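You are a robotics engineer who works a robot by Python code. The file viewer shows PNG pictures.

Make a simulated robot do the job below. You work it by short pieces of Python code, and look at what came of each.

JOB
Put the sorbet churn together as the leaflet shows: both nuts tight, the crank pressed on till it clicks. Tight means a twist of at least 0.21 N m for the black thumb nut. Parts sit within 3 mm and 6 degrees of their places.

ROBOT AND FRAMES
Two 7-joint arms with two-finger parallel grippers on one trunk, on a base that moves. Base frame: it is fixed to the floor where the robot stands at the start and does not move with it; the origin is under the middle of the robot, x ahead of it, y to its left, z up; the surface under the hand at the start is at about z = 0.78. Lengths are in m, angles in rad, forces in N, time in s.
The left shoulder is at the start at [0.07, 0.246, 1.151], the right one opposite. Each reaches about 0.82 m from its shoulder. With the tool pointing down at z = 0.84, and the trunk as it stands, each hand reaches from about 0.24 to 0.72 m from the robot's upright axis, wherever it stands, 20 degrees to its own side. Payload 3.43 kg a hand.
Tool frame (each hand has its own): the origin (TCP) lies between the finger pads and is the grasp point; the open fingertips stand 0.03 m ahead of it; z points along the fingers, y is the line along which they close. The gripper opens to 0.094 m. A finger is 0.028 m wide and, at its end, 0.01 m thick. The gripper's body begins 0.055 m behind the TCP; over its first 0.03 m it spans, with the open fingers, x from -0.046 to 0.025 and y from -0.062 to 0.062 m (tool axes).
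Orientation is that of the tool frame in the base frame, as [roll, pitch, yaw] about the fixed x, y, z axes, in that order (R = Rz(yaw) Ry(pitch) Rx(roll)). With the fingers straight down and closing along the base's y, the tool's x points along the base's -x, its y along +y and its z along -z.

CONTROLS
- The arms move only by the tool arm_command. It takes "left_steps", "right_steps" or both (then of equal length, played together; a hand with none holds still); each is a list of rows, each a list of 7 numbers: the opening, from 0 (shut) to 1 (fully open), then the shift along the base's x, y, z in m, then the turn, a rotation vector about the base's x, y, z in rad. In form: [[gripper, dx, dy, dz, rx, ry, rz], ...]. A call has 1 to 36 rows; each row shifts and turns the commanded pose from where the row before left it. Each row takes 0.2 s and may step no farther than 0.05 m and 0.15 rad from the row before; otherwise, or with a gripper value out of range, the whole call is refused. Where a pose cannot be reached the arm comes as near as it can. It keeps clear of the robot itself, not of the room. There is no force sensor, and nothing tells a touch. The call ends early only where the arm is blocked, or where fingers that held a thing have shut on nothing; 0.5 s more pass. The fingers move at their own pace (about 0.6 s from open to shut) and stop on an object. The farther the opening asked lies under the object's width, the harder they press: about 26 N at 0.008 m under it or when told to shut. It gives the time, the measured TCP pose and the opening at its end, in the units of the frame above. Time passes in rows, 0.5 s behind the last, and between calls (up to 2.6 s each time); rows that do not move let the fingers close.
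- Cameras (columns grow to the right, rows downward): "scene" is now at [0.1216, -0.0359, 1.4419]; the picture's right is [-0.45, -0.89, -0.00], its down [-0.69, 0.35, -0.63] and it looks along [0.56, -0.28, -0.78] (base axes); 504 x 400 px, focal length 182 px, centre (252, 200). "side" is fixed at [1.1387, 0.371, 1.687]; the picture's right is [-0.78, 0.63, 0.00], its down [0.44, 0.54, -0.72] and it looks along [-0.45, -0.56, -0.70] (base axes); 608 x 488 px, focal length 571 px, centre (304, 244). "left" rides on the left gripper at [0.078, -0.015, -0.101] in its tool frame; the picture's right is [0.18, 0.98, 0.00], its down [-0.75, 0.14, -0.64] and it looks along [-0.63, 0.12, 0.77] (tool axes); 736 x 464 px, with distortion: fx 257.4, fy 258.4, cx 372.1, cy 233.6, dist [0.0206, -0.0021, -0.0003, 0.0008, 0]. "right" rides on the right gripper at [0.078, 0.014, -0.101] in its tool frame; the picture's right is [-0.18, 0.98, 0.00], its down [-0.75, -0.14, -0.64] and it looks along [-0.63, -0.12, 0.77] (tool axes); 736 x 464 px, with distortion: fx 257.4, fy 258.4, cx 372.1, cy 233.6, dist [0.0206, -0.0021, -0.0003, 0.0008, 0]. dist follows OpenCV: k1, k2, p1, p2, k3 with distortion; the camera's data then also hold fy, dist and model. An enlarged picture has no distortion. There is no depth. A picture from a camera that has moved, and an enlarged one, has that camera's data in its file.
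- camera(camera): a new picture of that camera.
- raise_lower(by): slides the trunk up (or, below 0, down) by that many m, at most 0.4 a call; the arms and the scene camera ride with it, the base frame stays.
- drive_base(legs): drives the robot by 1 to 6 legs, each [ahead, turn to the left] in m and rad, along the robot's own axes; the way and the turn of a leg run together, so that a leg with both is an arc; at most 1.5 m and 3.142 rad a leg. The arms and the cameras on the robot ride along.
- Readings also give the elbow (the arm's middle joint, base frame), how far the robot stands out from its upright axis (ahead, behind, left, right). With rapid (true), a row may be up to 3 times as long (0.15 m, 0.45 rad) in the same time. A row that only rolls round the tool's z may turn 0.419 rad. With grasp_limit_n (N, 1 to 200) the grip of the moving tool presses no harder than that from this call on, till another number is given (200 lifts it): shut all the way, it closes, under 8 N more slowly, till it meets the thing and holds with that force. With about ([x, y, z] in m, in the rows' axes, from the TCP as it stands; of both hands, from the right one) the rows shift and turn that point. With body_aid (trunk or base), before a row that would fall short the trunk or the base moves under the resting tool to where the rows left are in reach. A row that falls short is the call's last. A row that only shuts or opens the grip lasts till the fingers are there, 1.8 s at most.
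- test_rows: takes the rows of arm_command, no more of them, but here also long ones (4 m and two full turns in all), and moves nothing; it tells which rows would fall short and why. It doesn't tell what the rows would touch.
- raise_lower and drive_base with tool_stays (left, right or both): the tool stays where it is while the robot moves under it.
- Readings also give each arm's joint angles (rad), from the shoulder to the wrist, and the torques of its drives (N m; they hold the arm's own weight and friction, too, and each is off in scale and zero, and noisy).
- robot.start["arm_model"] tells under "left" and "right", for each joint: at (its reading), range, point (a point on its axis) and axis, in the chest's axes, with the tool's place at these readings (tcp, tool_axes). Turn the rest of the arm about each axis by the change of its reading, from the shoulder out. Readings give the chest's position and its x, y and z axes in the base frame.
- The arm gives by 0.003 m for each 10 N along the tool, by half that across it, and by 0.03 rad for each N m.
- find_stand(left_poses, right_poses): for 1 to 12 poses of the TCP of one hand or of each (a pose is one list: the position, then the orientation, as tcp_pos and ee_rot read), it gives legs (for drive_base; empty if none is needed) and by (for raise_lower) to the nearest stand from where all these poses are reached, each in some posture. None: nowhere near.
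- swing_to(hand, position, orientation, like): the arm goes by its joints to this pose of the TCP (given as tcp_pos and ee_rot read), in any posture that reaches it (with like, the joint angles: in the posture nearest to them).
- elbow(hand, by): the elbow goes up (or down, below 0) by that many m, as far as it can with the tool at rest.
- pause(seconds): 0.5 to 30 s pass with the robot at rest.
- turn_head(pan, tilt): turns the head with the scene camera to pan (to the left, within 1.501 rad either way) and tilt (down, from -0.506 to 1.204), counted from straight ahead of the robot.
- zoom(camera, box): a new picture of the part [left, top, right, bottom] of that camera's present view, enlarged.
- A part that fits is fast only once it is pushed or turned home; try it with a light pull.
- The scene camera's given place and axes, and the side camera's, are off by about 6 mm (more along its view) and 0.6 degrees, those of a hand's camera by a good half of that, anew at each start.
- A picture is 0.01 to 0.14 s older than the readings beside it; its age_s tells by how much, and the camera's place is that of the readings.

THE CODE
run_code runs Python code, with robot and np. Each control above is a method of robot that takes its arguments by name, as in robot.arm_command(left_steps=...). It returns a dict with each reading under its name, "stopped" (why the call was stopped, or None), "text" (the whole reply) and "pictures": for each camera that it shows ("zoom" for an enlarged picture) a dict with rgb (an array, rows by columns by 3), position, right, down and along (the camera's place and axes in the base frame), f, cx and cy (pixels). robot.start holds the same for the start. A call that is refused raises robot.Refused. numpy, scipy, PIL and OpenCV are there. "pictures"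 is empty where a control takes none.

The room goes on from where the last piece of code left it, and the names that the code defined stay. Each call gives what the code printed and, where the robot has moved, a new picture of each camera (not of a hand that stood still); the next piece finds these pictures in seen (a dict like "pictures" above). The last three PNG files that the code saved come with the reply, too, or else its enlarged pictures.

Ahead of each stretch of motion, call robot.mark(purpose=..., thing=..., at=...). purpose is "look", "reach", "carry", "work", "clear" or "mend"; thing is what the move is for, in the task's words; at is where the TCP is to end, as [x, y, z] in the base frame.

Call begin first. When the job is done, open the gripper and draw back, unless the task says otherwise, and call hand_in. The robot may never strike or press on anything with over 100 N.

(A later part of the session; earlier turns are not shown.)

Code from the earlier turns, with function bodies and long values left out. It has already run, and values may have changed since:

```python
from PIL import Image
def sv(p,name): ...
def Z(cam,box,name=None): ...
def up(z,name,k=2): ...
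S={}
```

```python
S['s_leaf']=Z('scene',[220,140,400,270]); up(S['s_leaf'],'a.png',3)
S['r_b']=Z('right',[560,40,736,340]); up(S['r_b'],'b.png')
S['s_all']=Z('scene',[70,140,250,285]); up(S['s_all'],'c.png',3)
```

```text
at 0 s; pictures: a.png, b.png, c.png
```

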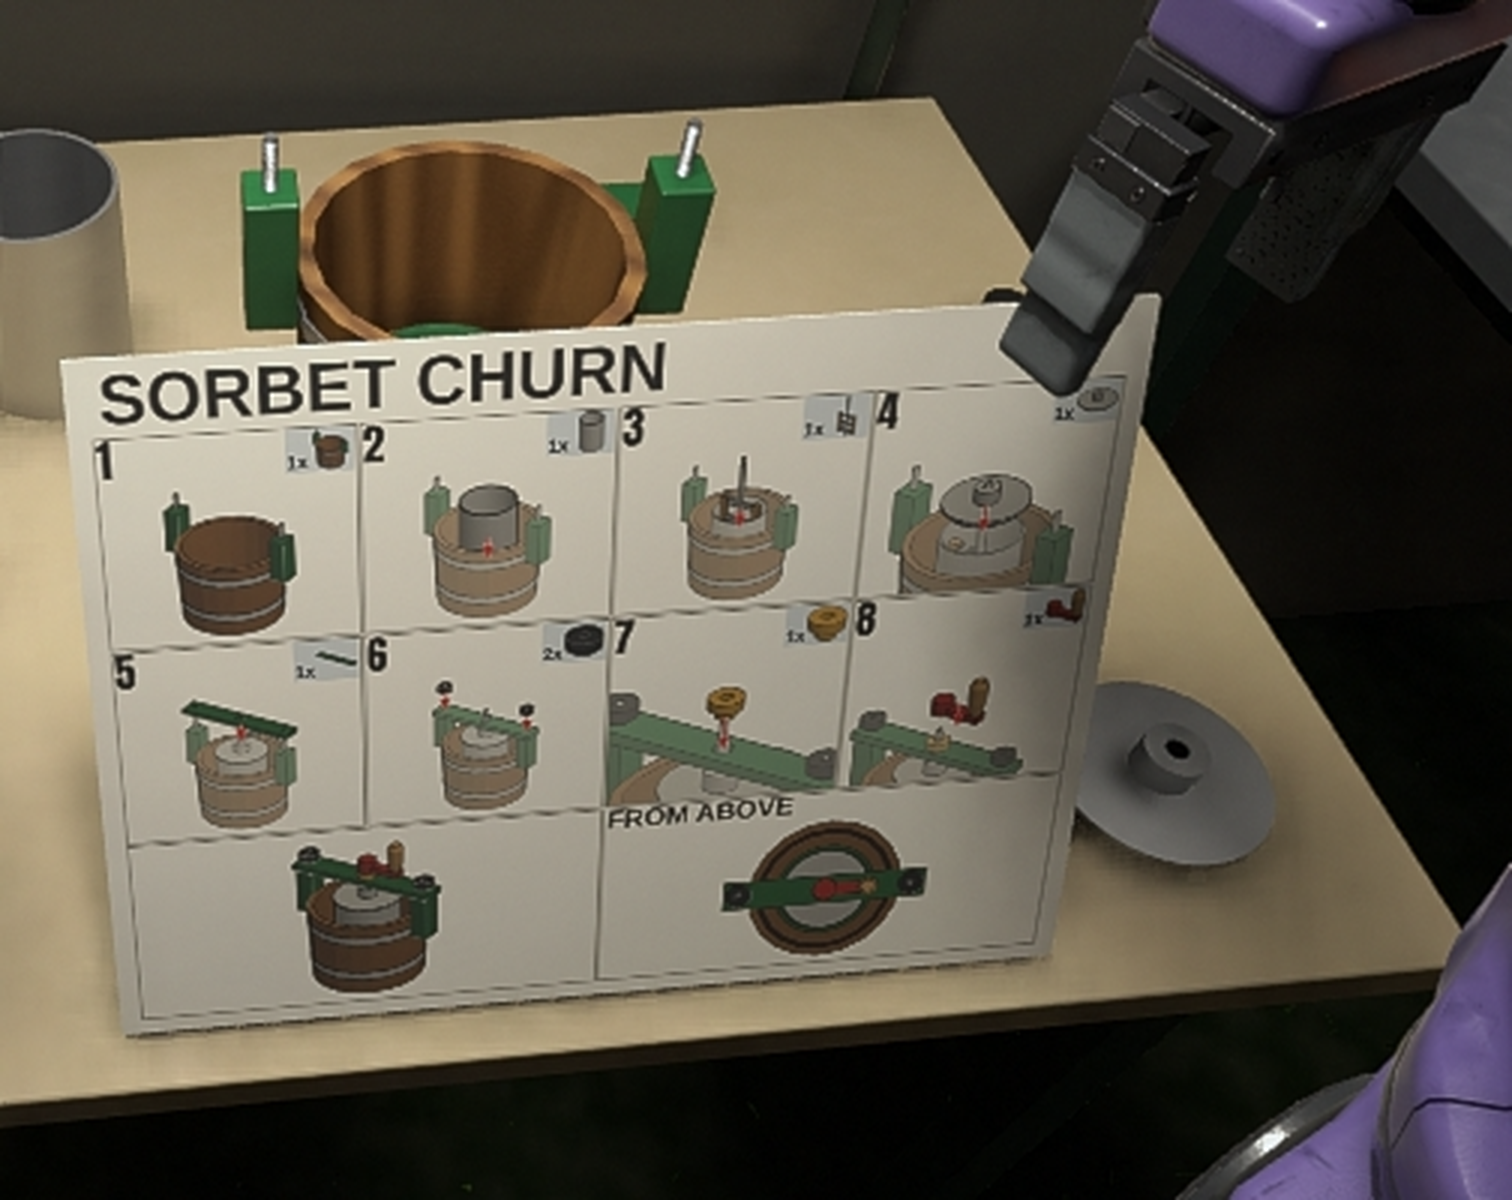

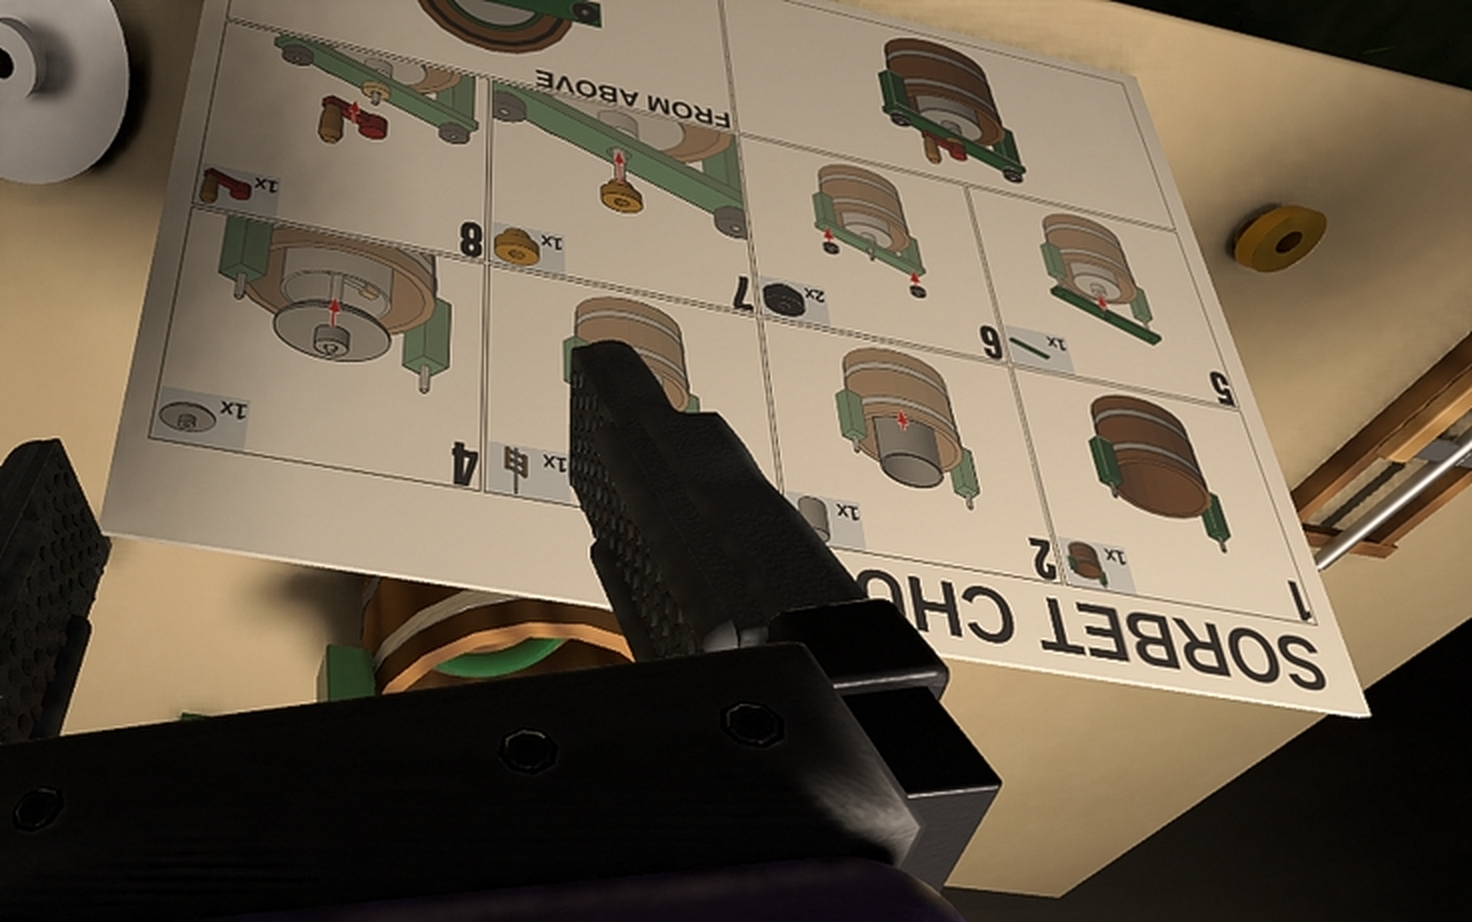

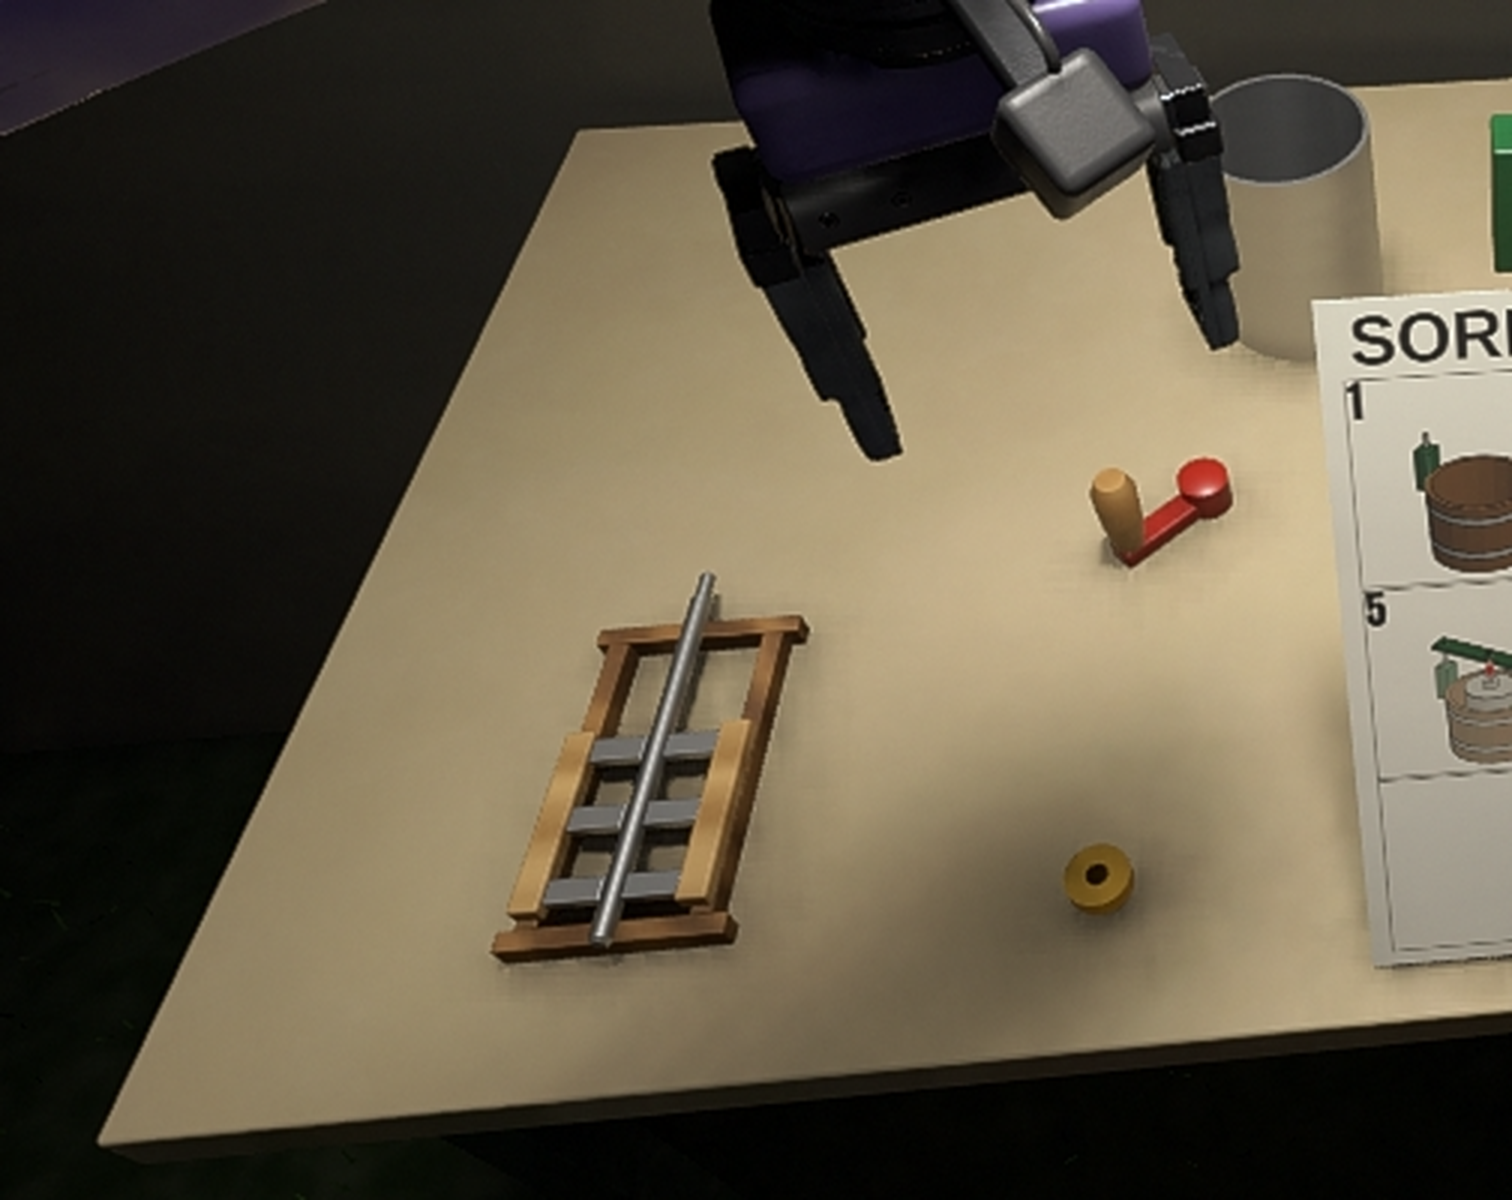

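```python
from scipy.spatial.transform import Rotation as Rot
from scipy.optimize import least_squares
np.set_printoptions(precision=4,suppress=True,linewidth=160)
CAM={}  # view -> (cam, scale)
def reg(v,cam,k): CAM[v]=(cam,k)
for v,c,k in [('tub','side',2),('can','side',2),('dash','side',2),('leaf','side',2.5),('s_tub','scene',2.5),('s_dash','scene',2.5),('s_leaf','scene',3),('s_all','scene',3),('l_all','left',2),('l_tub','left',2),('r_lid','right',2),('r_b','right',2)]: reg(v,c,k)
OFF={c:np.zeros(6) for c in ['side','scene','left','right']}
def campose(v,off=None):
    z=S[v]; c,k=CAM[v]
    o=OFF[c] if off is None else off[c]
    R=np.array([z['right'],z['down'],z['along']]).T
    U,_,Vt=np.linalg.svd(R); R=U@Vt
    p=np.array(z['position'])+R@o[:3]
    return p,R@Rot.from_rotvec(o[3:]).as_matrix()
def proj(v,P,off=None,pose=None):
    p,R=campose(v,off) if pose is None else pose; z=S[v]; k=CAM[v][1]
    q=(np.asarray(P)-p)@R
    return np.stack([(q[...,0]/q[...,2]*z['f']+z['cx'])*k,(q[...,1]/q[...,2]*z['f']+z['cy'])*k],-1)
def ray(v,u,w):
    p,R=campose(v); z=S[v]; k=CAM[v][1]
    d=R@np.array([(u/k-z['cx'])/z['f'],(w/k-z['cy'])/z['f'],1]); return p,d/np.linalg.norm(d)
def onz(v,u,w,h):
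    p,d=ray(v,u,w); return p+d*(h-p[2])/d[2]
def tri(obs):
    A=np.zeros((3,3));b=np.zeros(3)
    for v,u,w in obs:
        p,d=ray(v,u,w); M=np.eye(3)-np.outer(d,d); A+=M;b+=M@p
    P=np.linalg.solve(A,b)
    return P,[round(1000*np.linalg.norm(np.cross(P-ray(*o)[0],ray(*o)[1])),2) for o in obs]
OBS={
'studL':[('tub',748,443),('s_tub',541,355),('l_tub',657,833)],
'studR':[('tub',602,59),('s_tub',1121,336)],
'studLb':[('tub',752,519),('s_tub',541,425),('l_tub',732,758)],
'studRb':[('tub',610,131),('s_tub',1105,404)],
'lid':[('tub',1134,45),('s_leaf',1177,749),('r_lid',532,209)],
'hub':[('can',875,499),('s_dash',1128,154),('l_all',268,653)],
'knob':[('can',1047,479),('s_dash',992,158),('l_all',382,691)],
'bush':[('leaf',1061.5,1126.5),('s_dash',974,730),('l_all',682.5,160),('r_b',1289,242)],
'leafTL':[('leaf',781,560),('s_tub',255,660),('r_b',1371,715)],
'leafTR':[('leaf',441,53),('s_leaf',1160,294),('r_lid',644,727)],
'leafBL':[('s_leaf',125,1035),('r_b',1135,76),('leaf',1021,931)],
'foot':[('can',1042,261),('l_all',158,340)],
'frTL':[('s_tub',297,768),('l_tub',1176,336),('r_b',1316,624)],
'frTR':[('s_leaf',1125,376),('r_lid',697,625)],
'dtip':[('dash',97,645),('s_dash',411,298),('l_all',818,833)],
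'dbot':[('dash',1012,353),('s_dash',255,826),('l_all',1174,473)],
'rk1':[('dash',858,166),('s_dash',440,813),('l_all',1057,391)],
'rk2':[('dash',1132,591),('s_dash',95,841),('l_all',1250,536)],
'rk3':[('dash',102,400),('s_dash',547,353),('l_all',763,724)],
}
def bundle(verbose=True):
    names=[n for n in OBS if len(OBS[n])>1]; cams=list(OFF)
    x0=np.concatenate([OFF[c] for c in cams]+[tri(OBS[n])[0] for n in names])
    views=set(o[0] for n in names for o in OBS[n])
    def res(x):
        off={c:x[6*i:6*i+6] for i,c in enumerate(cams)}; r=[]
        poses={v:campose(v,off) for v in views}
        for c in cams:
            s=1 if c in('side','scene') else 0.55
            r+=list(off[c]/(s*np.array([.004,.004,.006,.007,.007,.007])))
        for j,n in enumerate(names):
            P=x[6*len(cams)+3*j:][:3]
            for v,u,w in OBS[n]:
                dist=np.linalg.norm(P-poses[v][0]); fk=S[v]['f']*CAM[v][1]
                sig=np.hypot(1.5,fk*0.0005/dist)
                r+=list((proj(v,P,pose=poses[v])-[u,w])/sig)
        return np.array(r)
    s=least_squares(res,x0,loss='soft_l1',x_scale=0.01)
    for i,c in enumerate(cams): OFF[c]=s.x[6*i:6*i+6]
    PT={n:s.x[6*len(cams)+3*j:][:3] for j,n in enumerate(names)}
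    if verbose:
        for c in cams: print(c,OFF[c])
        for n in names: print(n,PT[n],tri(OBS[n])[1])
    return PT
for n in OBS: print(n,*tri(OBS[n]))
PT=bundle()
```

```text
studL [ 0.6751 -0.3173  0.9984] [np.float64(1.72), np.float64(3.64), np.float64(3.7)]
studR [ 0.5971 -0.5076  0.999 ] [np.float64(1.88), np.float64(1.88)]
studLb [ 0.6751 -0.3173  0.9689] [np.float64(1.8), np.float64(3.55), np.float64(3.43)]
studRb [ 0.5964 -0.5075  0.97  ] [np.float64(1.85), np.float64(1.85)]
lid [ 0.2779 -0.6024  0.8206] [np.float64(3.57), np.float64(4.9), np.float64(1.86)]
hub [ 0.667  -0.1223  0.8108] [np.float64(1.13), np.float64(5.11), np.float64(4.8)]
knob [ 0.6489 -0.0743  0.8534] [np.float64(0.97), np.float64(5.96), np.float64(5.6)]
bush [ 0.4681 -0.0075  0.8031] [np.float64(5.64), np.float64(10.39), np.float64(2.32), np.float64(8.66)]
leafTL [ 0.5225 -0.1572  1.0457] [np.float64(5.77), np.float64(7.28), np.float64(8.38)]
leafTR [ 0.3688 -0.5444  1.0508] [np.float64(3.55), np.float64(2.43), np.float64(3.49)]
leafBL [ 0.3808 -0.1035  0.7877] [np.float64(7.95), np.float64(7.53), np.float64(5.75)]
foot [ 0.5563 -0.1724  0.7906] [np.float64(0.35), np.float64(0.35)]
frTL [ 0.5081 -0.1611  1.0141] [np.float64(7.96), np.float64(5.26), np.float64(4.66)]
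frTR [ 0.3597 -0.533   1.019 ] [np.float64(1.51), np.float64(1.51)]
dtip [0.7174 0.1275 0.8088] [np.float64(0.95), np.float64(6.56), np.float64(6.0)]
dbot [0.5323 0.197  0.81  ] [np.float64(0.67), np.float64(6.73), np.float64(6.82)]
rk1 [0.5158 0.1482 0.8017] [np.float64(1.42), np.float64(8.19), np.float64(8.9)]
rk2 [0.5523 0.2422 0.804 ] [np.float64(0.69), np.float64(7.32), np.float64(6.92)]
rk3 [0.6742 0.0891 0.8007] [np.float64(0.64), np.float64(9.11), np.float64(9.03)]
side [ 0.0006  0.0017  0.0036 -0.0035 -0.0023  0.0028]
scene [ 0.0063  0.0023  0.0079 -0.0012  0.001  -0.0065]
left [ 0.0023  0.0001  0.0024 -0.0008 -0.0016  0.0033]
right [-0.0009  0.0027 -0.0065  0.0007  0.0032  0.0025]
studL [ 0.6766 -0.3205  0.9914] [np.float64(0.08), np.float64(0.18), np.float64(0.1)]
studR [ 0.597  -0.5124  0.9909] [np.float64(0.05), np.float64(0.05)]
studLb [ 0.6767 -0.3207  0.9616] [np.float64(0.02), np.float64(0.22), np.float64(0.22)]
studRb [ 0.5964 -0.5125  0.9618] [np.float64(0.07), np.float64(0.07)]
lid [ 0.2776 -0.6076  0.8121] [np.float64(0.25), np.float64(0.42), np.float64(0.24)]
hub [ 0.669  -0.1249  0.8017] [np.float64(0.09), np.float64(0.29), np.float64(0.33)]
knob [ 0.6508 -0.0765  0.8447] [np.float64(0.05), np.float64(0.35), np.float64(0.3)]
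bush [ 0.4687 -0.0071  0.801 ] [np.float64(0.45), np.float64(0.42), np.float64(0.34), np.float64(0.48)]
leafTL [ 0.5218 -0.1577  1.0445] [np.float64(0.14), np.float64(0.15), np.float64(0.2)]
leafTR [ 0.3703 -0.5477  1.0455] [np.float64(0.37), np.float64(0.55), np.float64(0.22)]
leafBL [ 0.3805 -0.1039  0.7856] [np.float64(0.45), np.float64(0.51), np.float64(0.45)]
foot [ 0.5593 -0.1717  0.784 ] [np.float64(0.28), np.float64(0.28)]
frTL [ 0.504  -0.1608  1.018 ] [np.float64(0.38), np.float64(0.33), np.float64(0.23)]
frTR [ 0.3594 -0.535   1.0179] [np.float64(0.13), np.float64(0.13)]
dtip [0.7191 0.126  0.8007] [np.float64(0.46), np.float64(0.81), np.float64(0.65)]
dbot [0.5336 0.1962 0.8013] [np.float64(0.51), np.float64(0.63), np.float64(0.37)]
rk1 [0.5169 0.1477 0.7927] [np.float64(1.52), np.float64(1.39), np.float64(1.95)]
rk2 [0.5535 0.2414 0.7954] [np.float64(0.34), np.float64(0.16), np.float64(0.4)]
rk3 [0.6773 0.0882 0.7937] [np.float64(0.42), np.float64(2.94), np.float64(3.1)]
at 0 s; pictures: none, as the robot has not moved
```

```python
for n in ['rk1','rk3']: OBS.pop(n)
PT=bundle(False)
def fitcirc(obs,c0,r0,zfix=None):
    def res(x):
        h=x[2] if zfix is None else zfix
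        return [np.linalg.norm(onz(v,u,w,h)[:2]-x[:2])-x[3] for v,u,w in obs]+[0 if zfix is None else x[2]-zfix]
    s=least_squares(res,list(c0)+[r0],x_scale=0.01); return s.x,np.abs(s.fun).max()
print('can top',fitcirc([('can',96,235),('can',467,215),('can',290,88),('can',270,371),('can',150,132),('can',420,309),('s_tub',230,346),('s_tub',333,412),('s_tub',200,498),('s_tub',130,487),('s_tub',120,373)],[.77,-.2,.92],.045))
print('can bottom',fitcirc([('can',310,667),('can',487,530),('can',150,580),('can',420,633),('can',220,650)],[.77,-.2,.78],.045,.781))
print('tub top outer',fitcirc([('tub',408,412),('tub',964,412),('tub',709,246),('tub',660,604),('tub',490,573),('tub',882,556),('s_tub',790,361),('s_tub',1052,520),('s_tub',580,510)],[.64,-.41,.92],.09))
print('tub top inner',fitcirc([('tub',438,415),('tub',932,414),('tub',706,264),('tub',665,581),('s_tub',790,375),('s_tub',1024,520),('s_tub',598,510)],[.64,-.41,.92],.09))
for h in [.79,.792]:
    print('bridge',[onz('tub',*p,h) for p in [(94,486),(133,667),(176,869),(39,467),(137,449),(129,918),(240,894)]])
print('nuts',onz('tub',345,138,.799),onz('tub',520,237,.799),onz('tub',308,141,.799),onz('tub',383,134,.799))
print('lid',fitcirc([('r_lid',411,160),('r_lid',675,215),('r_lid',512,36),('r_lid',577,342),('s_leaf',1276,800),('s_leaf',1210,864),('s_leaf',1130,682),('tub',1013,88),('tub',1130,13)],[.277,-.607,.79],.05))
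print('lid knob',fitcirc([('r_lid',494,203),('r_lid',572,217),('r_lid',524,163),('r_lid',541,253)],[.277,-.607,.79],.05,.812))
print('lid hole',fitcirc([('r_lid',517,206),('r_lid',547,212),('r_lid',529,191),('r_lid',535,227)],[.277,-.607,.79],.05,.812))
print('dasher',[onz('dash',*p,.806) for p in [(430,310),(830,186),(1062,555),(645,692)]], onz('dash',172,620,.801))
for n in PT: print(n,PT[n])
print('table',[onz('s_all',*p,.781) for p in [(98,1140),(578,130)]],onz('s_leaf',933,98,.781))
```

```text
can top (array([ 0.7925, -0.23  ,  0.9152,  0.0496]), np.float64(0.0011682745766401284))
can bottom (array([ 0.7909, -0.2318,  0.781 ,  0.0502]), np.float64(0.00012130808005569177))
tub top outer (array([ 0.6365, -0.4171,  0.9179,  0.0921]), np.float64(0.0029959900258576533))
tub top inner (array([ 0.6368, -0.4158,  0.9203,  0.0809]), np.float64(0.00029096380979150294))
bridge [array([ 0.7483, -0.6554,  0.79  ]), array([ 0.7859, -0.5587,  0.79  ]), array([ 0.8236, -0.4621,  0.79  ]), array([ 0.7591, -0.6782,  0.79  ]), array([ 0.7251, -0.6642,  0.79  ]), array([ 0.8471, -0.4522,  0.79  ]), array([ 0.8127, -0.4385,  0.79  ])]
bridge [array([ 0.7492, -0.6531,  0.792 ]), array([ 0.7867, -0.5566,  0.792 ]), array([ 0.8243, -0.4602,  0.792 ]), array([ 0.76  , -0.6759,  0.792 ]), array([ 0.726 , -0.6619,  0.792 ]), array([ 0.8477, -0.4504,  0.792 ]), array([ 0.8135, -0.4367,  0.792 ])]
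nuts [ 0.5628 -0.7764  0.799 ] [ 0.544  -0.6738  0.799 ] [ 0.5758 -0.7842  0.799 ] [ 0.549  -0.7689  0.799 ]
lid (array([ 0.2774, -0.6073,  0.7943,  0.0514]), np.float64(0.0005943230340625799))
lid knob (array([ 0.2779, -0.6073,  0.812 ,  0.0147]), np.float64(2.0348776824191672e-05))
lid hole (array([ 0.2778, -0.6077,  0.812 ,  0.0058]), np.float64(0.00011749624837202339))
dasher [array([0.6184, 0.1195, 0.806 ]), array([0.5335, 0.1514, 0.806 ]), array([0.5647, 0.2302, 0.806 ]), array([0.6487, 0.1982, 0.806 ])] [0.7045 0.1315 0.801 ]
studL [ 0.6767 -0.3204  0.9914]
studR [ 0.597  -0.5123  0.9909]
studLb [ 0.6768 -0.3206  0.9616]
studRb [ 0.5964 -0.5125  0.9618]
lid [ 0.2776 -0.6074  0.8121]
hub [ 0.669  -0.1249  0.8017]
knob [ 0.6508 -0.0764  0.8447]
bush [ 0.4686 -0.0071  0.8012]
leafTL [ 0.5217 -0.1577  1.0446]
leafTR [ 0.3703 -0.5476  1.0455]
leafBL [ 0.3805 -0.1038  0.7857]
foot [ 0.5592 -0.1718  0.7839]
frTL [ 0.5039 -0.1608  1.018 ]
frTR [ 0.3594 -0.5349  1.0179]
dtip [0.7191 0.1262 0.8006]
dbot [0.5336 0.1961 0.8011]
rk2 [0.5535 0.2415 0.7954]
table [array([0.547 , 0.3977, 0.781 ]), array([1.1764, 0.1593, 0.781 ])] [ 0.7711 -0.9087  0.781 ]
at 0 s; pictures: none, as the robot has not moved
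```

```python
S['body']=Z('side',[300,0,608,470]); reg('body','side',2.5); up(S['body'],'a.png',2.5)
S['s_body']=Z('scene',[130,200,504,400]); reg('s_body','scene',2.5); up(S['s_body'],'b.png',2.5)
S['s_full']=Z('scene',[0,0,504,400]); reg('s_full','scene',2.5); 
im=S['s_full']['rgb'].astype(float); im=255*(im/255)**0.45; Image.fromarray(im.astype(np.uint8)).resize((1260,1000)).save('c.png')
import inspect
print([a for a in dir(robot) if not a.startswith('_')])
```

```text
['Refused', 'start']
at 0 s; pictures: a.png, b.png, c.png
```

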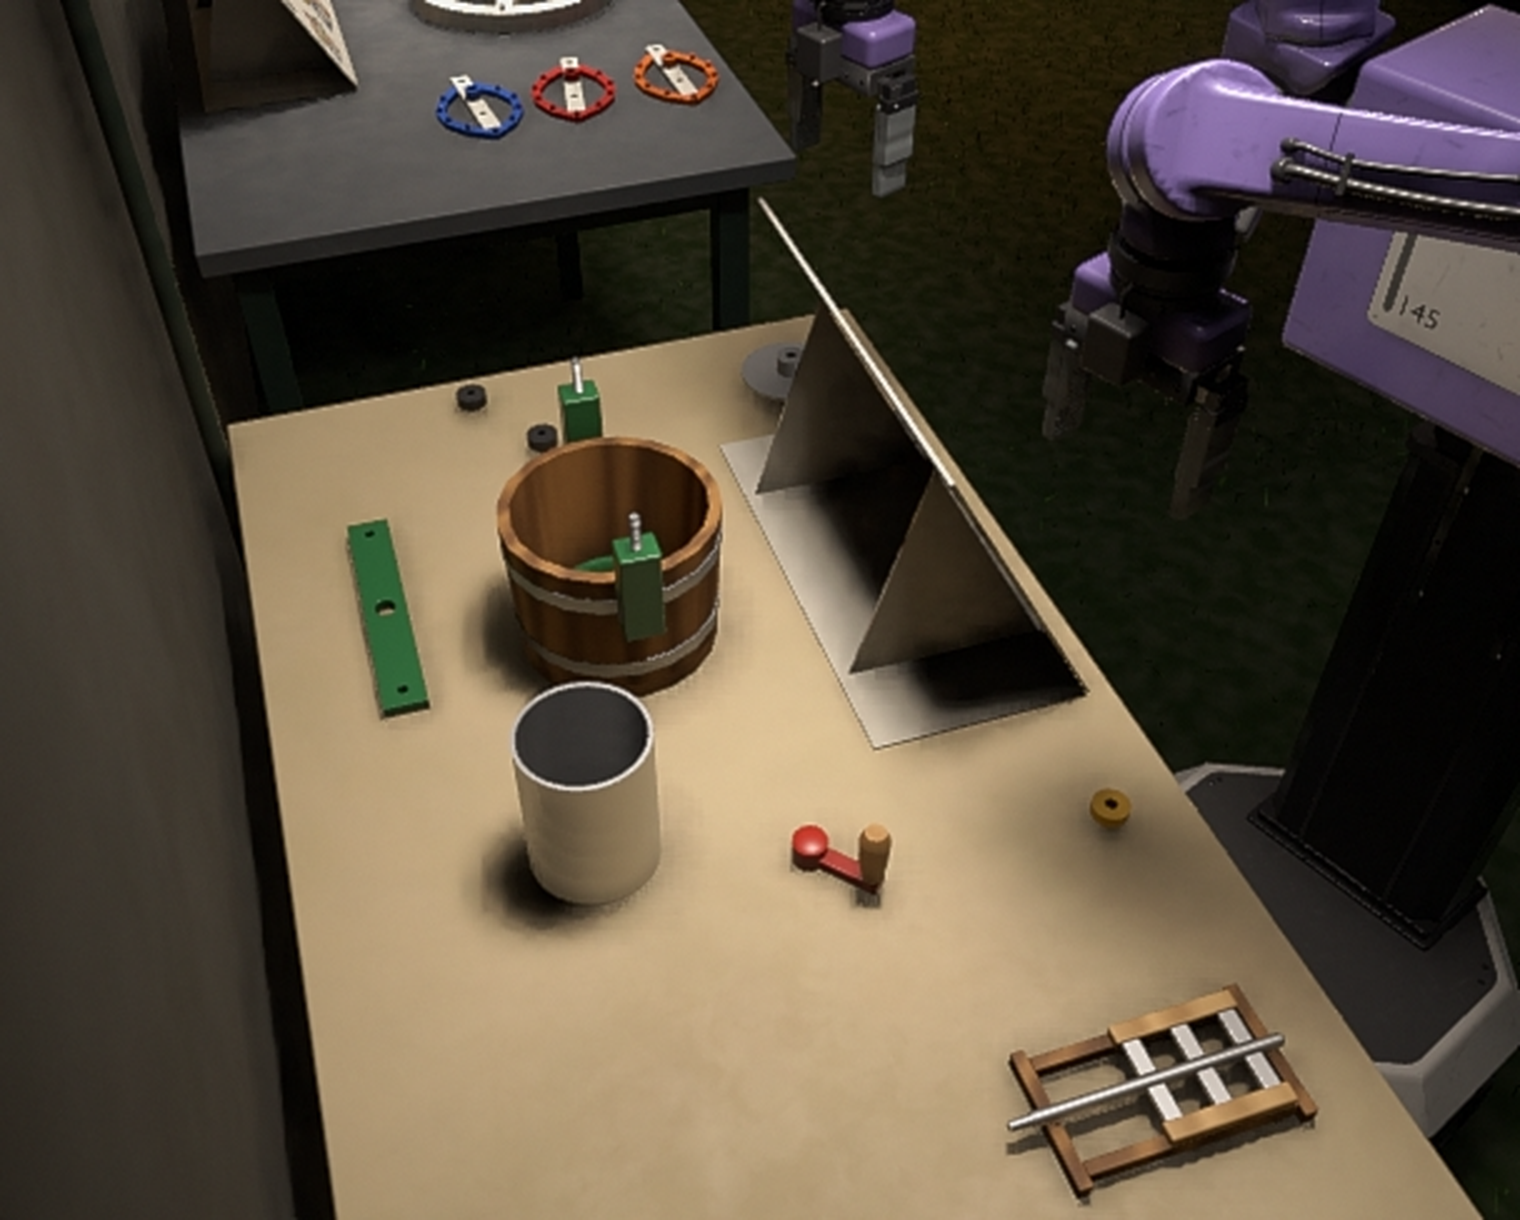

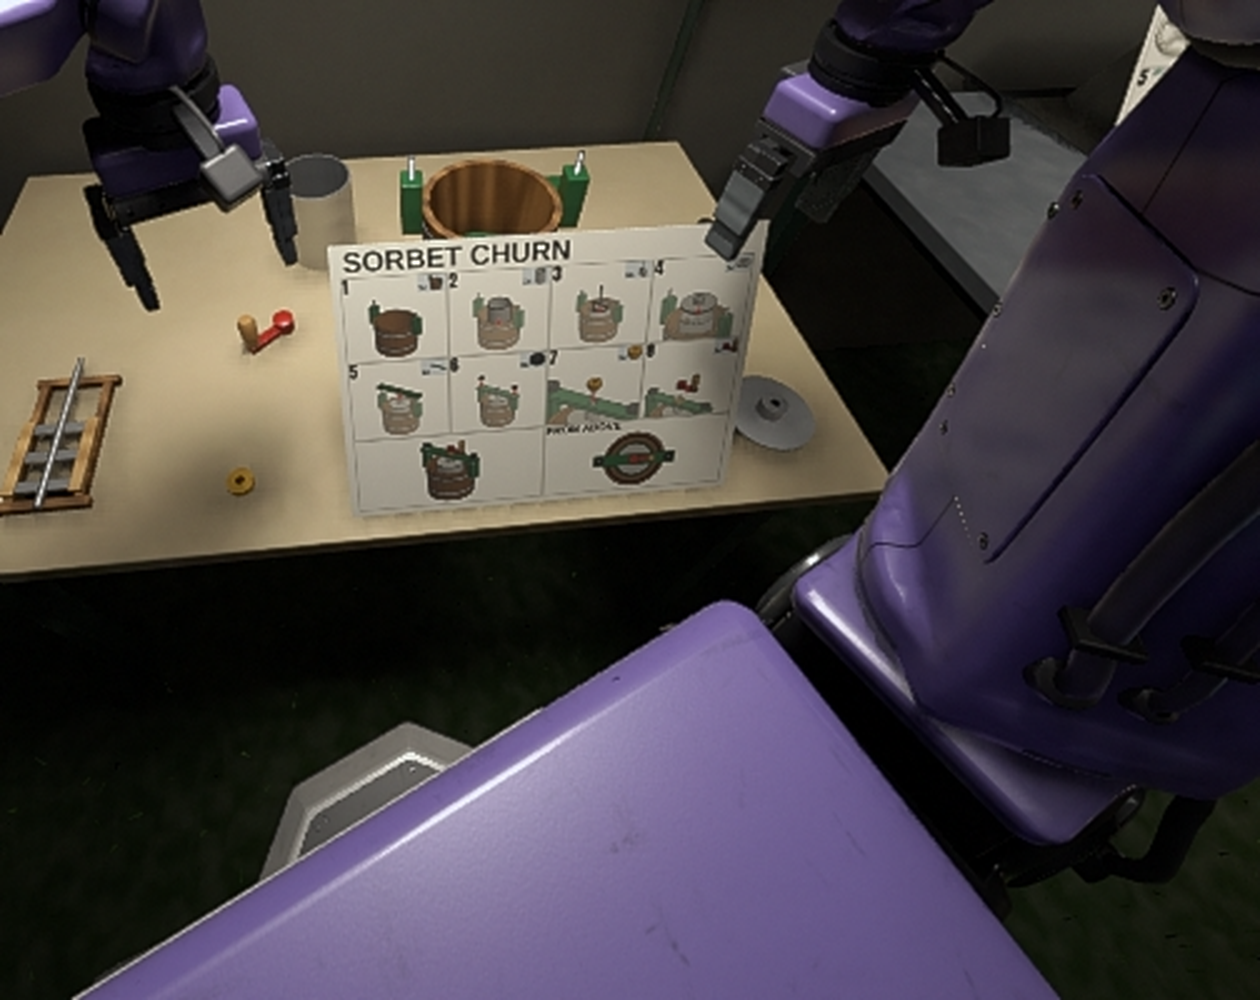

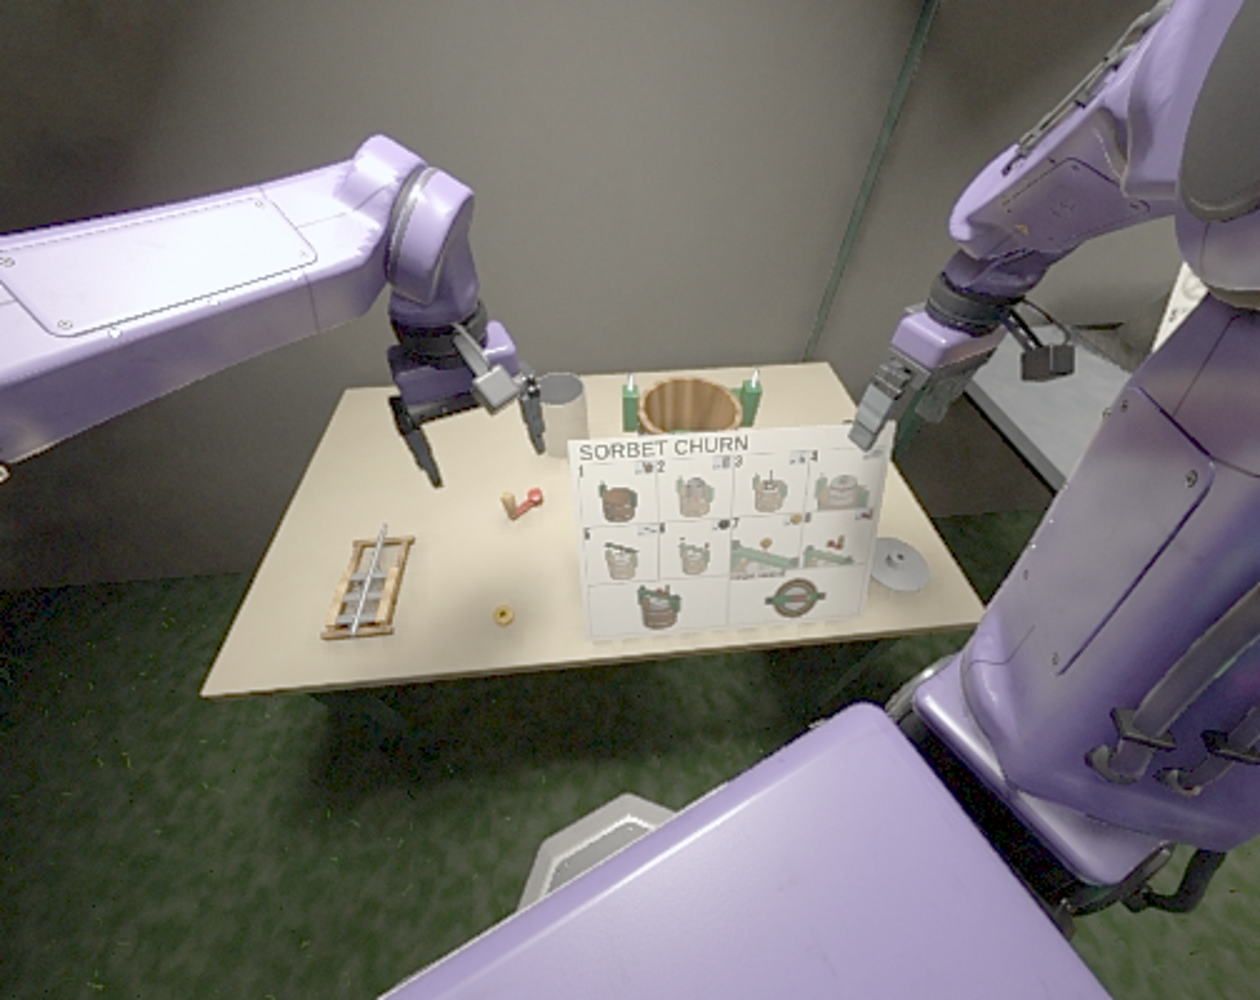

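```python
print(tri([('body',1358,75),('s_body',728,605)]))
p,d=ray('body',1283,342); print([p+d*(y-p[1])/d[1] for y in(-.15,-.16,-.17)])
for h in (.2,.25,.3,.35): print(h,onz('body',1252,820,h),onz('body',1425,945,h),onz('s_body',407,722,h),onz('s_body',295,788,h))
AM=robot.start['arm_model']
def fk_chest(h,q,allp=False):
    m=AM[h]; R=np.eye(3); t=np.zeros(3); pts=[]; ax=[]
    for i in range(7):
        a=np.array(m['axis'][i]); a=a/np.linalg.norm(a); p=np.array(m['point'][i])
        pts.append(R@p+t); ax.append(R@a)
        th=q[i]-m['at'][i]; K=np.array([[0,-a[2],a[1]],[a[2],0,-a[0]],[-a[1],a[0],0]])
        Ri=np.eye(3)+np.sin(th)*K+(1-np.cos(th))*K@K
        t=R@(p-Ri@p)+t; R=R@Ri
    P=R@np.array(m['tcp'])+t; T=R@np.array(m['tool_axes']).T
    return (P,T,np.array(pts),np.array(ax)) if allp else (P,T)
def Rz(a): return Rot.from_euler('z',a).as_matrix()
def fk(h,q,st):
    P,T,pts,ax=fk_chest(h,q,True); Rc=Rz(st[2]); c=np.array([st[0],st[1],st[3]])
    return Rc@P+c,Rc@T,pts@Rc.T+c,ax@Rc.T
def ik(h,P,T,st,q0,it=60):
    q=np.array(q0,float); rg=np.array(AM[h]['range'])
    for k in range(it):
        p,R,pts,ax=fk(h,q,st)
        e=np.r_[P-p,0.3*Rot.from_matrix(T@R.T).as_rotvec()]
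        if np.linalg.norm(e)<1e-4: break
        J=np.vstack([np.cross(ax,p-pts).T,0.3*ax.T])
        for rep in range(2):
            dq=J.T@np.linalg.solve(J@J.T+4e-4*np.eye(6),e)
            bad=((q+dq<rg[:,0]+.03)|(q+dq>rg[:,1]-.03))&((q<rg[:,0]+.031)|(q>rg[:,1]-.031))
            if not bad.any(): break
            J[:,bad]=0
        dq*=min(1,0.4/np.abs(dq).max())
        q=np.clip(q+dq,rg[:,0]+.03,rg[:,1]-.03)
    return q,np.linalg.norm(e)
for h in AM:
    pts=np.array(AM[h]['point']); print(np.linalg.norm(pts[3]-pts[1]),np.linalg.norm(pts[5]-pts[3]))
def down(yaw): return Rz(yaw)@np.diag([-1.,1,-1])
def rpy(T): return list(Rot.from_matrix(T).as_euler('xyz'))
def pose(P,T): return [float(x) for x in list(P)+rpy(T)]
ya=-0.396
print(robot.find_stand(left_poses=[pose([.78,-.2,.91],down(ya)),pose([.637,-.416,1.05],down(ya)),pose([.68,.14,.82],down(ya))],right_poses=[pose([.786,-.558,.815],down(ya)),pose([.563,-.776,.82],down(ya)),pose([.278,-.607,.83],down(ya)),pose([.677,-.32,1.02],down(ya))]))
```

```text
(array([ 0.1256, -0.1654,  1.2176]), [np.float64(1.5), np.float64(1.5)])
[array([ 0.1494, -0.15  ,  1.0089]), array([ 0.1304, -0.16  ,  0.9959]), array([ 0.1114, -0.17  ,  0.9829])]
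0.2 [-0.1065 -0.1358  0.2   ] [-0.1121  0.1074  0.2   ] [ 0.2436 -0.1017  0.2   ] [0.2428 0.0991 0.2   ]
0.25 [-0.0646 -0.1187  0.25  ] [-0.0699  0.1163  0.25  ] [ 0.2387 -0.0994  0.25  ] [0.2378 0.0934 0.25  ]
0.3 [-0.0227 -0.1017  0.3   ] [-0.0278  0.1251  0.3   ] [ 0.2337 -0.097   0.3   ] [0.2329 0.0876 0.3   ]
0.35 [ 0.0193 -0.0846  0.35  ] [0.0143 0.134  0.35  ] [ 0.2288 -0.0946  0.35  ] [0.228  0.0819 0.35  ]
0.29101231932686283 0.33582276575598624
0.2910798344097371 0.33573552090894404
{'stopped': None, 'text': 'legs: [[0.0, -0.644], [0.375, 0.0], [0.0, 0.644]]\nby: 0.1', 'legs': [[0.0, -0.644], [0.375, 0.0], [0.0, 0.644]], 'by': 0.1, 'pictures': {}}
at 0 s; pictures: scene, side
```

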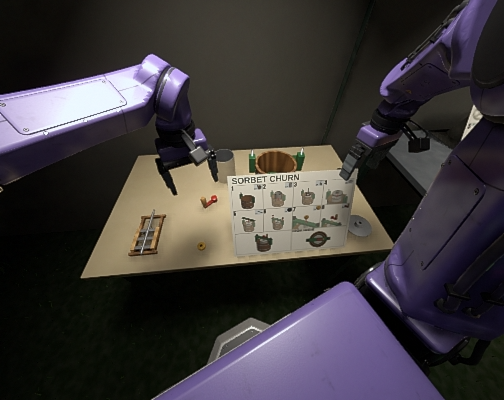

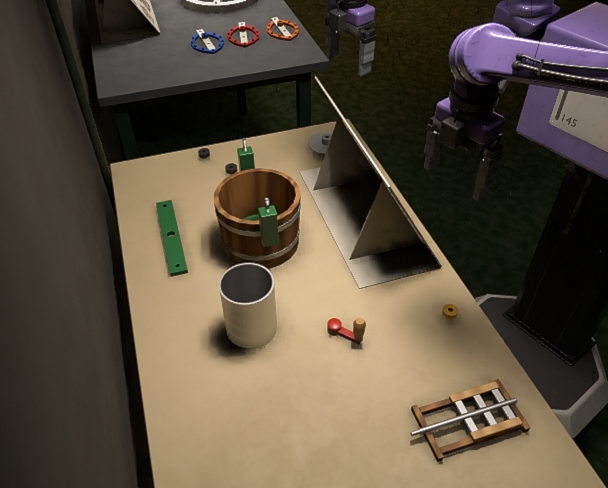

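```python
TH=-0.364
U=np.array([np.cos(TH),np.sin(TH),0]);V=np.array([-np.sin(TH),np.cos(TH),0]);ZZ=np.array([0,0,1.])
def uv(P): return np.array([np.dot(P[:2],U[:2]),np.dot(P[:2],V[:2])]+list(P[2:]))
def xyz(u,v,z): return u*U+v*V+z*ZZ
def Rv(a,t): return Rot.from_rotvec(np.array(a)*t).as_matrix()
print('edge',uv(onz('s_all',98,1140,.781)),uv(onz('s_leaf',1430,970,.781)))
Ps={'can':('left',xyz(.773,.068,.91),down(TH-1.57)),'can2':('left',xyz(.695,-.16,1.1),down(TH-1.57)),'can3':('left',xyz(.695,-.16,.92),down(TH-1.57)),
'd1':('left',xyz(.585,.375,.815),Rv(V,.785)@down(TH)),'d2':('left',xyz(.73,-.16,1.12),Rv(V,-.785)@down(TH)),'d3':('left',xyz(.73,-.16,.955),Rv(V,-.785)@down(TH)),
'bush':('left',xyz(.44,.161,.82),down(TH)),'crank':('left',xyz(.67,.123,.815),down(TH)),'ctr':('left',xyz(.744,-.16,1.0),down(TH)),
'lid':('right',xyz(.477,-.468,.826),down(TH)),'bridge':('right',xyz(.934,-.24,.812),down(TH+1.57)),'nut1':('right',xyz(.804,-.523,.815),down(TH)),'sL':('right',xyz(.744,-.057,1.01),down(TH))}
for st_ in [(.335,-.15,1.25),(.335,-.15,1.21)]:
    c=xyz(*st_); st=[c[0],c[1],TH,st_[2]]; print(st)
    for n,(h,P,T) in Ps.items():
        q,e=ik(h,P,T,st,AM[h]['at'],150); print(n,q.round(2),round(e,4),uv(fk(h,q,st)[2][3]))
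def sim(legs):
    x=y=t=0
    for a,b in legs:
        for i in range(200): t+=b/400; x+=a/200*np.cos(t); y+=a/200*np.sin(t); t+=b/400
    return np.array([x,y,t])
tg=xyz(.335,-.15,0)
s=least_squares(lambda p:(sim([[0.04,p[0]],[p[1],0],[0.12,TH-p[0]]])-[tg[0],tg[1],TH])[:2],[-.9,.2]); print(s.x)
LEGS=[[0.04,s.x[0]],[s.x[1],0],[0.12,TH-s.x[0]]]
```

```text
edge [0.3696 0.5664 0.781 ] [ 0.3695 -0.5513  0.781 ]
[np.float64(0.2596486326586484), np.float64(-0.25943705895360103), -0.364, 1.25]
can [ 2.25 -0.37 -0.12  1.96  1.02 -0.49 -2.08] 0.0 [ 0.6346 -0.0051  1.3971]
can2 [ 2.1   0.37  1.23  2.24  1.22  1.3  -2.97] 0.1224 [0.6516 0.1744 1.3832]
can3 [ 1.99  0.05  0.8   2.    1.28  0.85 -2.97] 0.0586 [0.6779 0.0893 1.3504]
d1 [ 2.04  0.92 -0.11  1.67  1.65  1.06 -2.97] 0.1258 [0.5727 0.3283 1.3024]
d2 [ 2.41  0.13  1.1   2.27  0.9   1.4  -1.36] 0.0001 [0.6094 0.1077 1.4567]
d3 [ 2.04 -0.17  0.8   2.12  0.48  1.41 -0.99] 0.0 [0.6656 0.0273 1.3593]
bush [ 1.92  1.17 -0.29  2.48 -0.18  0.9  -1.47] 0.0101 [0.5127 0.3665 1.2594]
crank [ 1.7   1.02  0.58  2.11  0.84  0.94 -2.14] 0.0 [0.5728 0.3341 1.2474]
ctr [ 1.89  0.24  1.1   1.83  1.42  1.33 -2.05] 0.0 [0.6819 0.1399 1.3277]
lid [ 2.11  1.14 -0.33  2.48  0.04  0.82 -1.57] 0.0058 [ 0.515  -0.6635  1.2831]
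bridge [ 1.53 -0.32 -0.1   0.72  0.37 -0.95 -1.07] 0.0001 [ 0.6792 -0.3072  1.2102]
nut1 [ 1.87  0.12 -0.25  1.57  0.7  -0.43 -0.64] 0.0 [ 0.6872 -0.4374  1.3079]
sL [ 2.35 -0.37  0.72  1.58 -0.17 -0.91  1.29] 0.0 [ 0.6078 -0.2727  1.4184]
[np.float64(0.2596486326586484), np.float64(-0.25943705895360103), -0.364, 1.21]
can [ 2.38 -0.37 -0.11  2.01  0.94 -0.56 -1.98] 0.0 [ 0.613  -0.0056  1.386 ]
can2 [ 2.08  0.44  1.37  2.23  1.22  1.41 -2.97] 0.1492 [0.6468 0.193  1.3397]
can3 [ 2.05  0.13  0.87  2.08  1.26  0.93 -2.97] 0.0719 [0.6709 0.1118 1.3269]
d1 [ 2.16  0.93 -0.15  1.8   1.61  1.12 -2.97] 0.1107 [0.5627 0.3306 1.2801]
d2 [ 2.47  0.2   1.16  2.26  1.    1.42 -1.48] 0.0 [0.5937 0.1267 1.4294]
d3 [ 2.15 -0.11  0.87  2.19  0.58  1.39 -1.05] 0.0 [0.6542 0.0432 1.3504]
bush [ 1.95  0.94 -0.35  2.48 -0.26  0.76 -1.14] 0.0468 [0.5652 0.337  1.2436]
crank [ 1.84  1.1   0.56  2.21  0.87  1.04 -2.23] 0.0001 [0.5507 0.3478 1.2241]
ctr [ 1.96  0.27  1.15  1.84  1.47  1.4  -2.1 ] 0.0 [0.6745 0.1469 1.3072]
lid [ 2.37  1.15 -0.51  2.48  0.24  0.71 -1.73] 0.0401 [ 0.4961 -0.6668  1.2662]
bridge [ 1.69 -0.33 -0.06  0.89  0.38 -0.94 -1.09] 0.0001 [ 0.6807 -0.3032  1.2133]
nut1 [ 1.99  0.09 -0.28  1.66  0.7  -0.47 -0.62] 0.0001 [ 0.6787 -0.4307  1.3026]
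sL [ 2.47 -0.37  0.73  1.59 -0.01 -0.98  1.22] 0.0001 [ 0.5849 -0.2726  1.4026]
[-0.9208  0.2152]
at 0 s; pictures: none, as the robot has not moved
```

```python
tg=xyz(.29,-.11,0); HD=TH+0.2
s=least_squares(lambda p:(sim([[0.04,p[0]],[p[1],0],[0.10,HD-p[0]]])-[tg[0],tg[1],HD])[:2],[-.9,.2]); print(s.x,tg)
LEGS=[[0.04,float(s.x[0])],[float(s.x[1]),0],[0.10,float(HD-s.x[0])]]
robot.mark(purpose='reach',thing='can',at=[float(x) for x in xyz(.77,-.072,1.226)])
r=robot.raise_lower(by=0.1); print(r['text'])
r=robot.drive_base(legs=LEGS); print(r['text'])
LAST=r
for k,z in r['pictures'].items(): print(k,{k:v for k,v in z.items() if k!='rgb'})
```

```text
[-0.8937  0.1796] [ 0.2318 -0.206   0.    ]
clock: 1.8
left_tcp_pos: [0.4793, -0.0592, 1.2246]
left_ee_rot: [3.141, 0.001, -3.139]
left_gripper_width: 0.0938
left_joint angles: [2.183, 0.056, 1.274, 1.292, 1.639, 1.854, -2.602]
left_joint torques: [16.7, 2.8, 6.65, -5.07, -0.07, 0.27, 0.02]
left_elbow: [0.3133, 0.2326, 1.4139]
right_tcp_pos: [0.335, -0.4817, 1.217]
right_ee_rot: [-3.141, 0.0, 3.141]
right_gripper_width: 0.0942
right_joint angles: [2.96, -0.106, -0.833, 2.004, 0.595, -1.302, -0.56]
right_joint torques: [11.99, -7.07, -1.44, -7.05, 0.06, -0.04, 0.15]
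right_elbow: [0.143, -0.2365, 1.534]
trunk travel left (down, up): [-0.831, 0.009]
robot x, y, heading: [-0.0011, 0.0016, -0.003]
stands out: [0.536, 0.272, 0.31, 0.544]
chest position: [0.0007, -0.0001, 1.2519]
chest axes: [[1.0, 0.0, -0.0006], [0.0, 1.0, 0.0003], [0.0006, -0.0003, 1.0]]
head pan, tilt: [-0.463, 0.887]
clock: 8.1
left_tcp_pos: [0.6938, -0.3492, 1.2258]
left_ee_rot: [-3.141, 0.0, 2.972]
left_gripper_width: 0.0938
left_joint angles: [2.183, 0.054, 1.276, 1.288, 1.639, 1.855, -2.602]
left_joint torques: [16.1, 3.06, 6.77, -5.24, -0.13, 0.18, 0.06]
left_elbow: [0.5782, -0.0349, 1.4138]
right_tcp_pos: [0.4824, -0.7432, 1.2176]
right_ee_rot: [-3.141, 0.0, 2.973]
right_gripper_width: 0.0942
right_joint angles: [2.96, -0.106, -0.831, 2.005, 0.593, -1.3, -0.559]
right_joint torques: [11.1, -6.45, -1.31, -6.86, 0.0, -0.01, 0.14]
right_elbow: [0.3325, -0.4686, 1.5305]
trunk travel left (down, up): [-0.831, 0.009]
robot x, y, heading: [0.2312, -0.2095, -0.17]
stands out: [0.536, 0.272, 0.31, 0.543]
chest position: [0.2335, -0.2113, 1.2505]
chest axes: [[0.9856, -0.1693, -0.0007], [0.1693, 0.9856, -0.0003], [0.0008, 0.0001, 1.0]]
head pan, tilt: [-0.463, 0.887]
at 8 s; pictures: scene, right, left, side
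```

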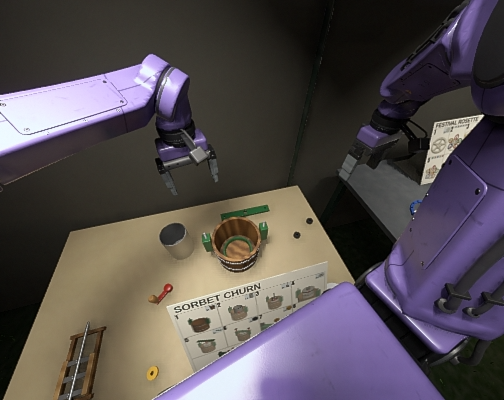

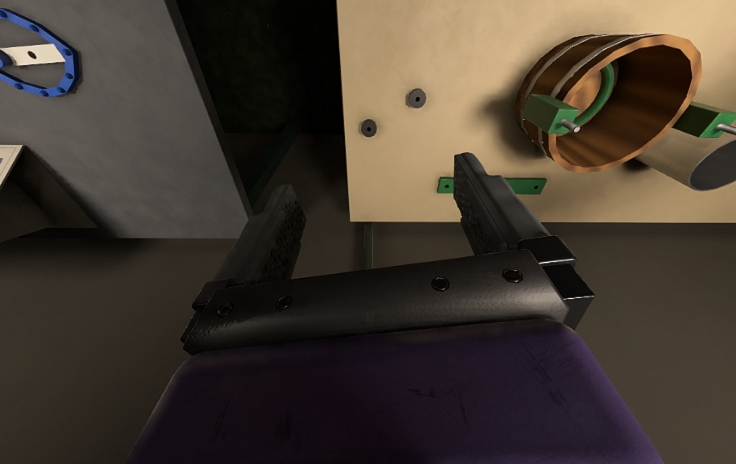

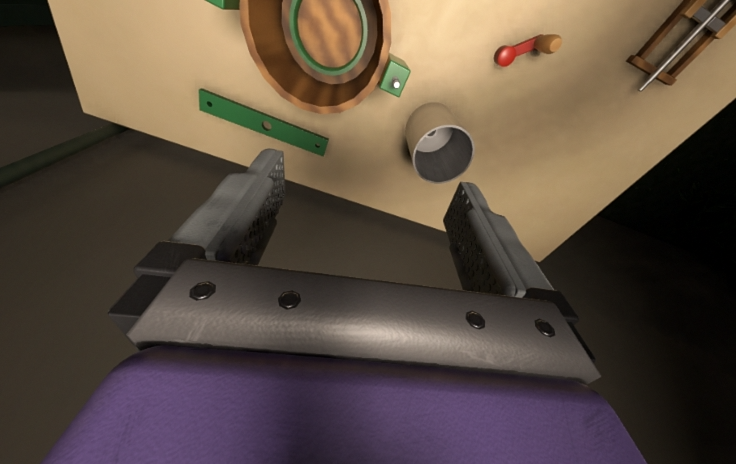

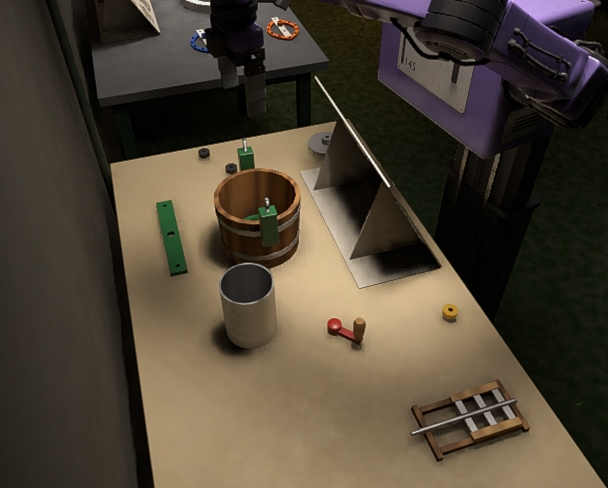

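```python
def V_(name,cam,box,out=None,k=2,gamma=1):
    S[name]=Z(cam,box); reg(name,cam,k)
    if out:
        im=S[name]['rgb']
        if gamma!=1: im=(255*(im/255.)**gamma).astype(np.uint8)
        Image.fromarray(im).resize((int(im.shape[1]*k),int(im.shape[0]*k)),Image.LANCZOS).save(out+'.png')
    return S[name]
V_('l2a','left',[185,0,425,160],'a'); V_('l2b','left',[375,10,665,192],'b'); V_('r2a','right',[345,20,736,215],'c')
for k in ['l2a','r2a']: print({k:v for k,v in S[k].items() if k!='rgb'})
```

```text
{'position': array([ 0.6158, -0.3514,  1.3252]), 'right': array([-0.0151,  0.9999,  0.0014]), 'down': array([0.7667, 0.0107, 0.642 ]), 'along': array([ 0.6419,  0.0107, -0.7667]), 'f': 758.5, 'cx': 563.3, 'cy': 674.3, 'age_s': 0.045}
{'position': array([ 0.4083, -0.7155,  1.3182]), 'right': array([ 0.3473,  0.9377, -0.0014]), 'down': array([ 0.7201, -0.2657,  0.6408]), 'along': array([ 0.6006, -0.2237, -0.7677]), 'f': 500.1, 'cx': 52.5, 'cy': 448.1, 'age_s': 0.024}
at 8 s; pictures: a.png, b.png, c.png
```

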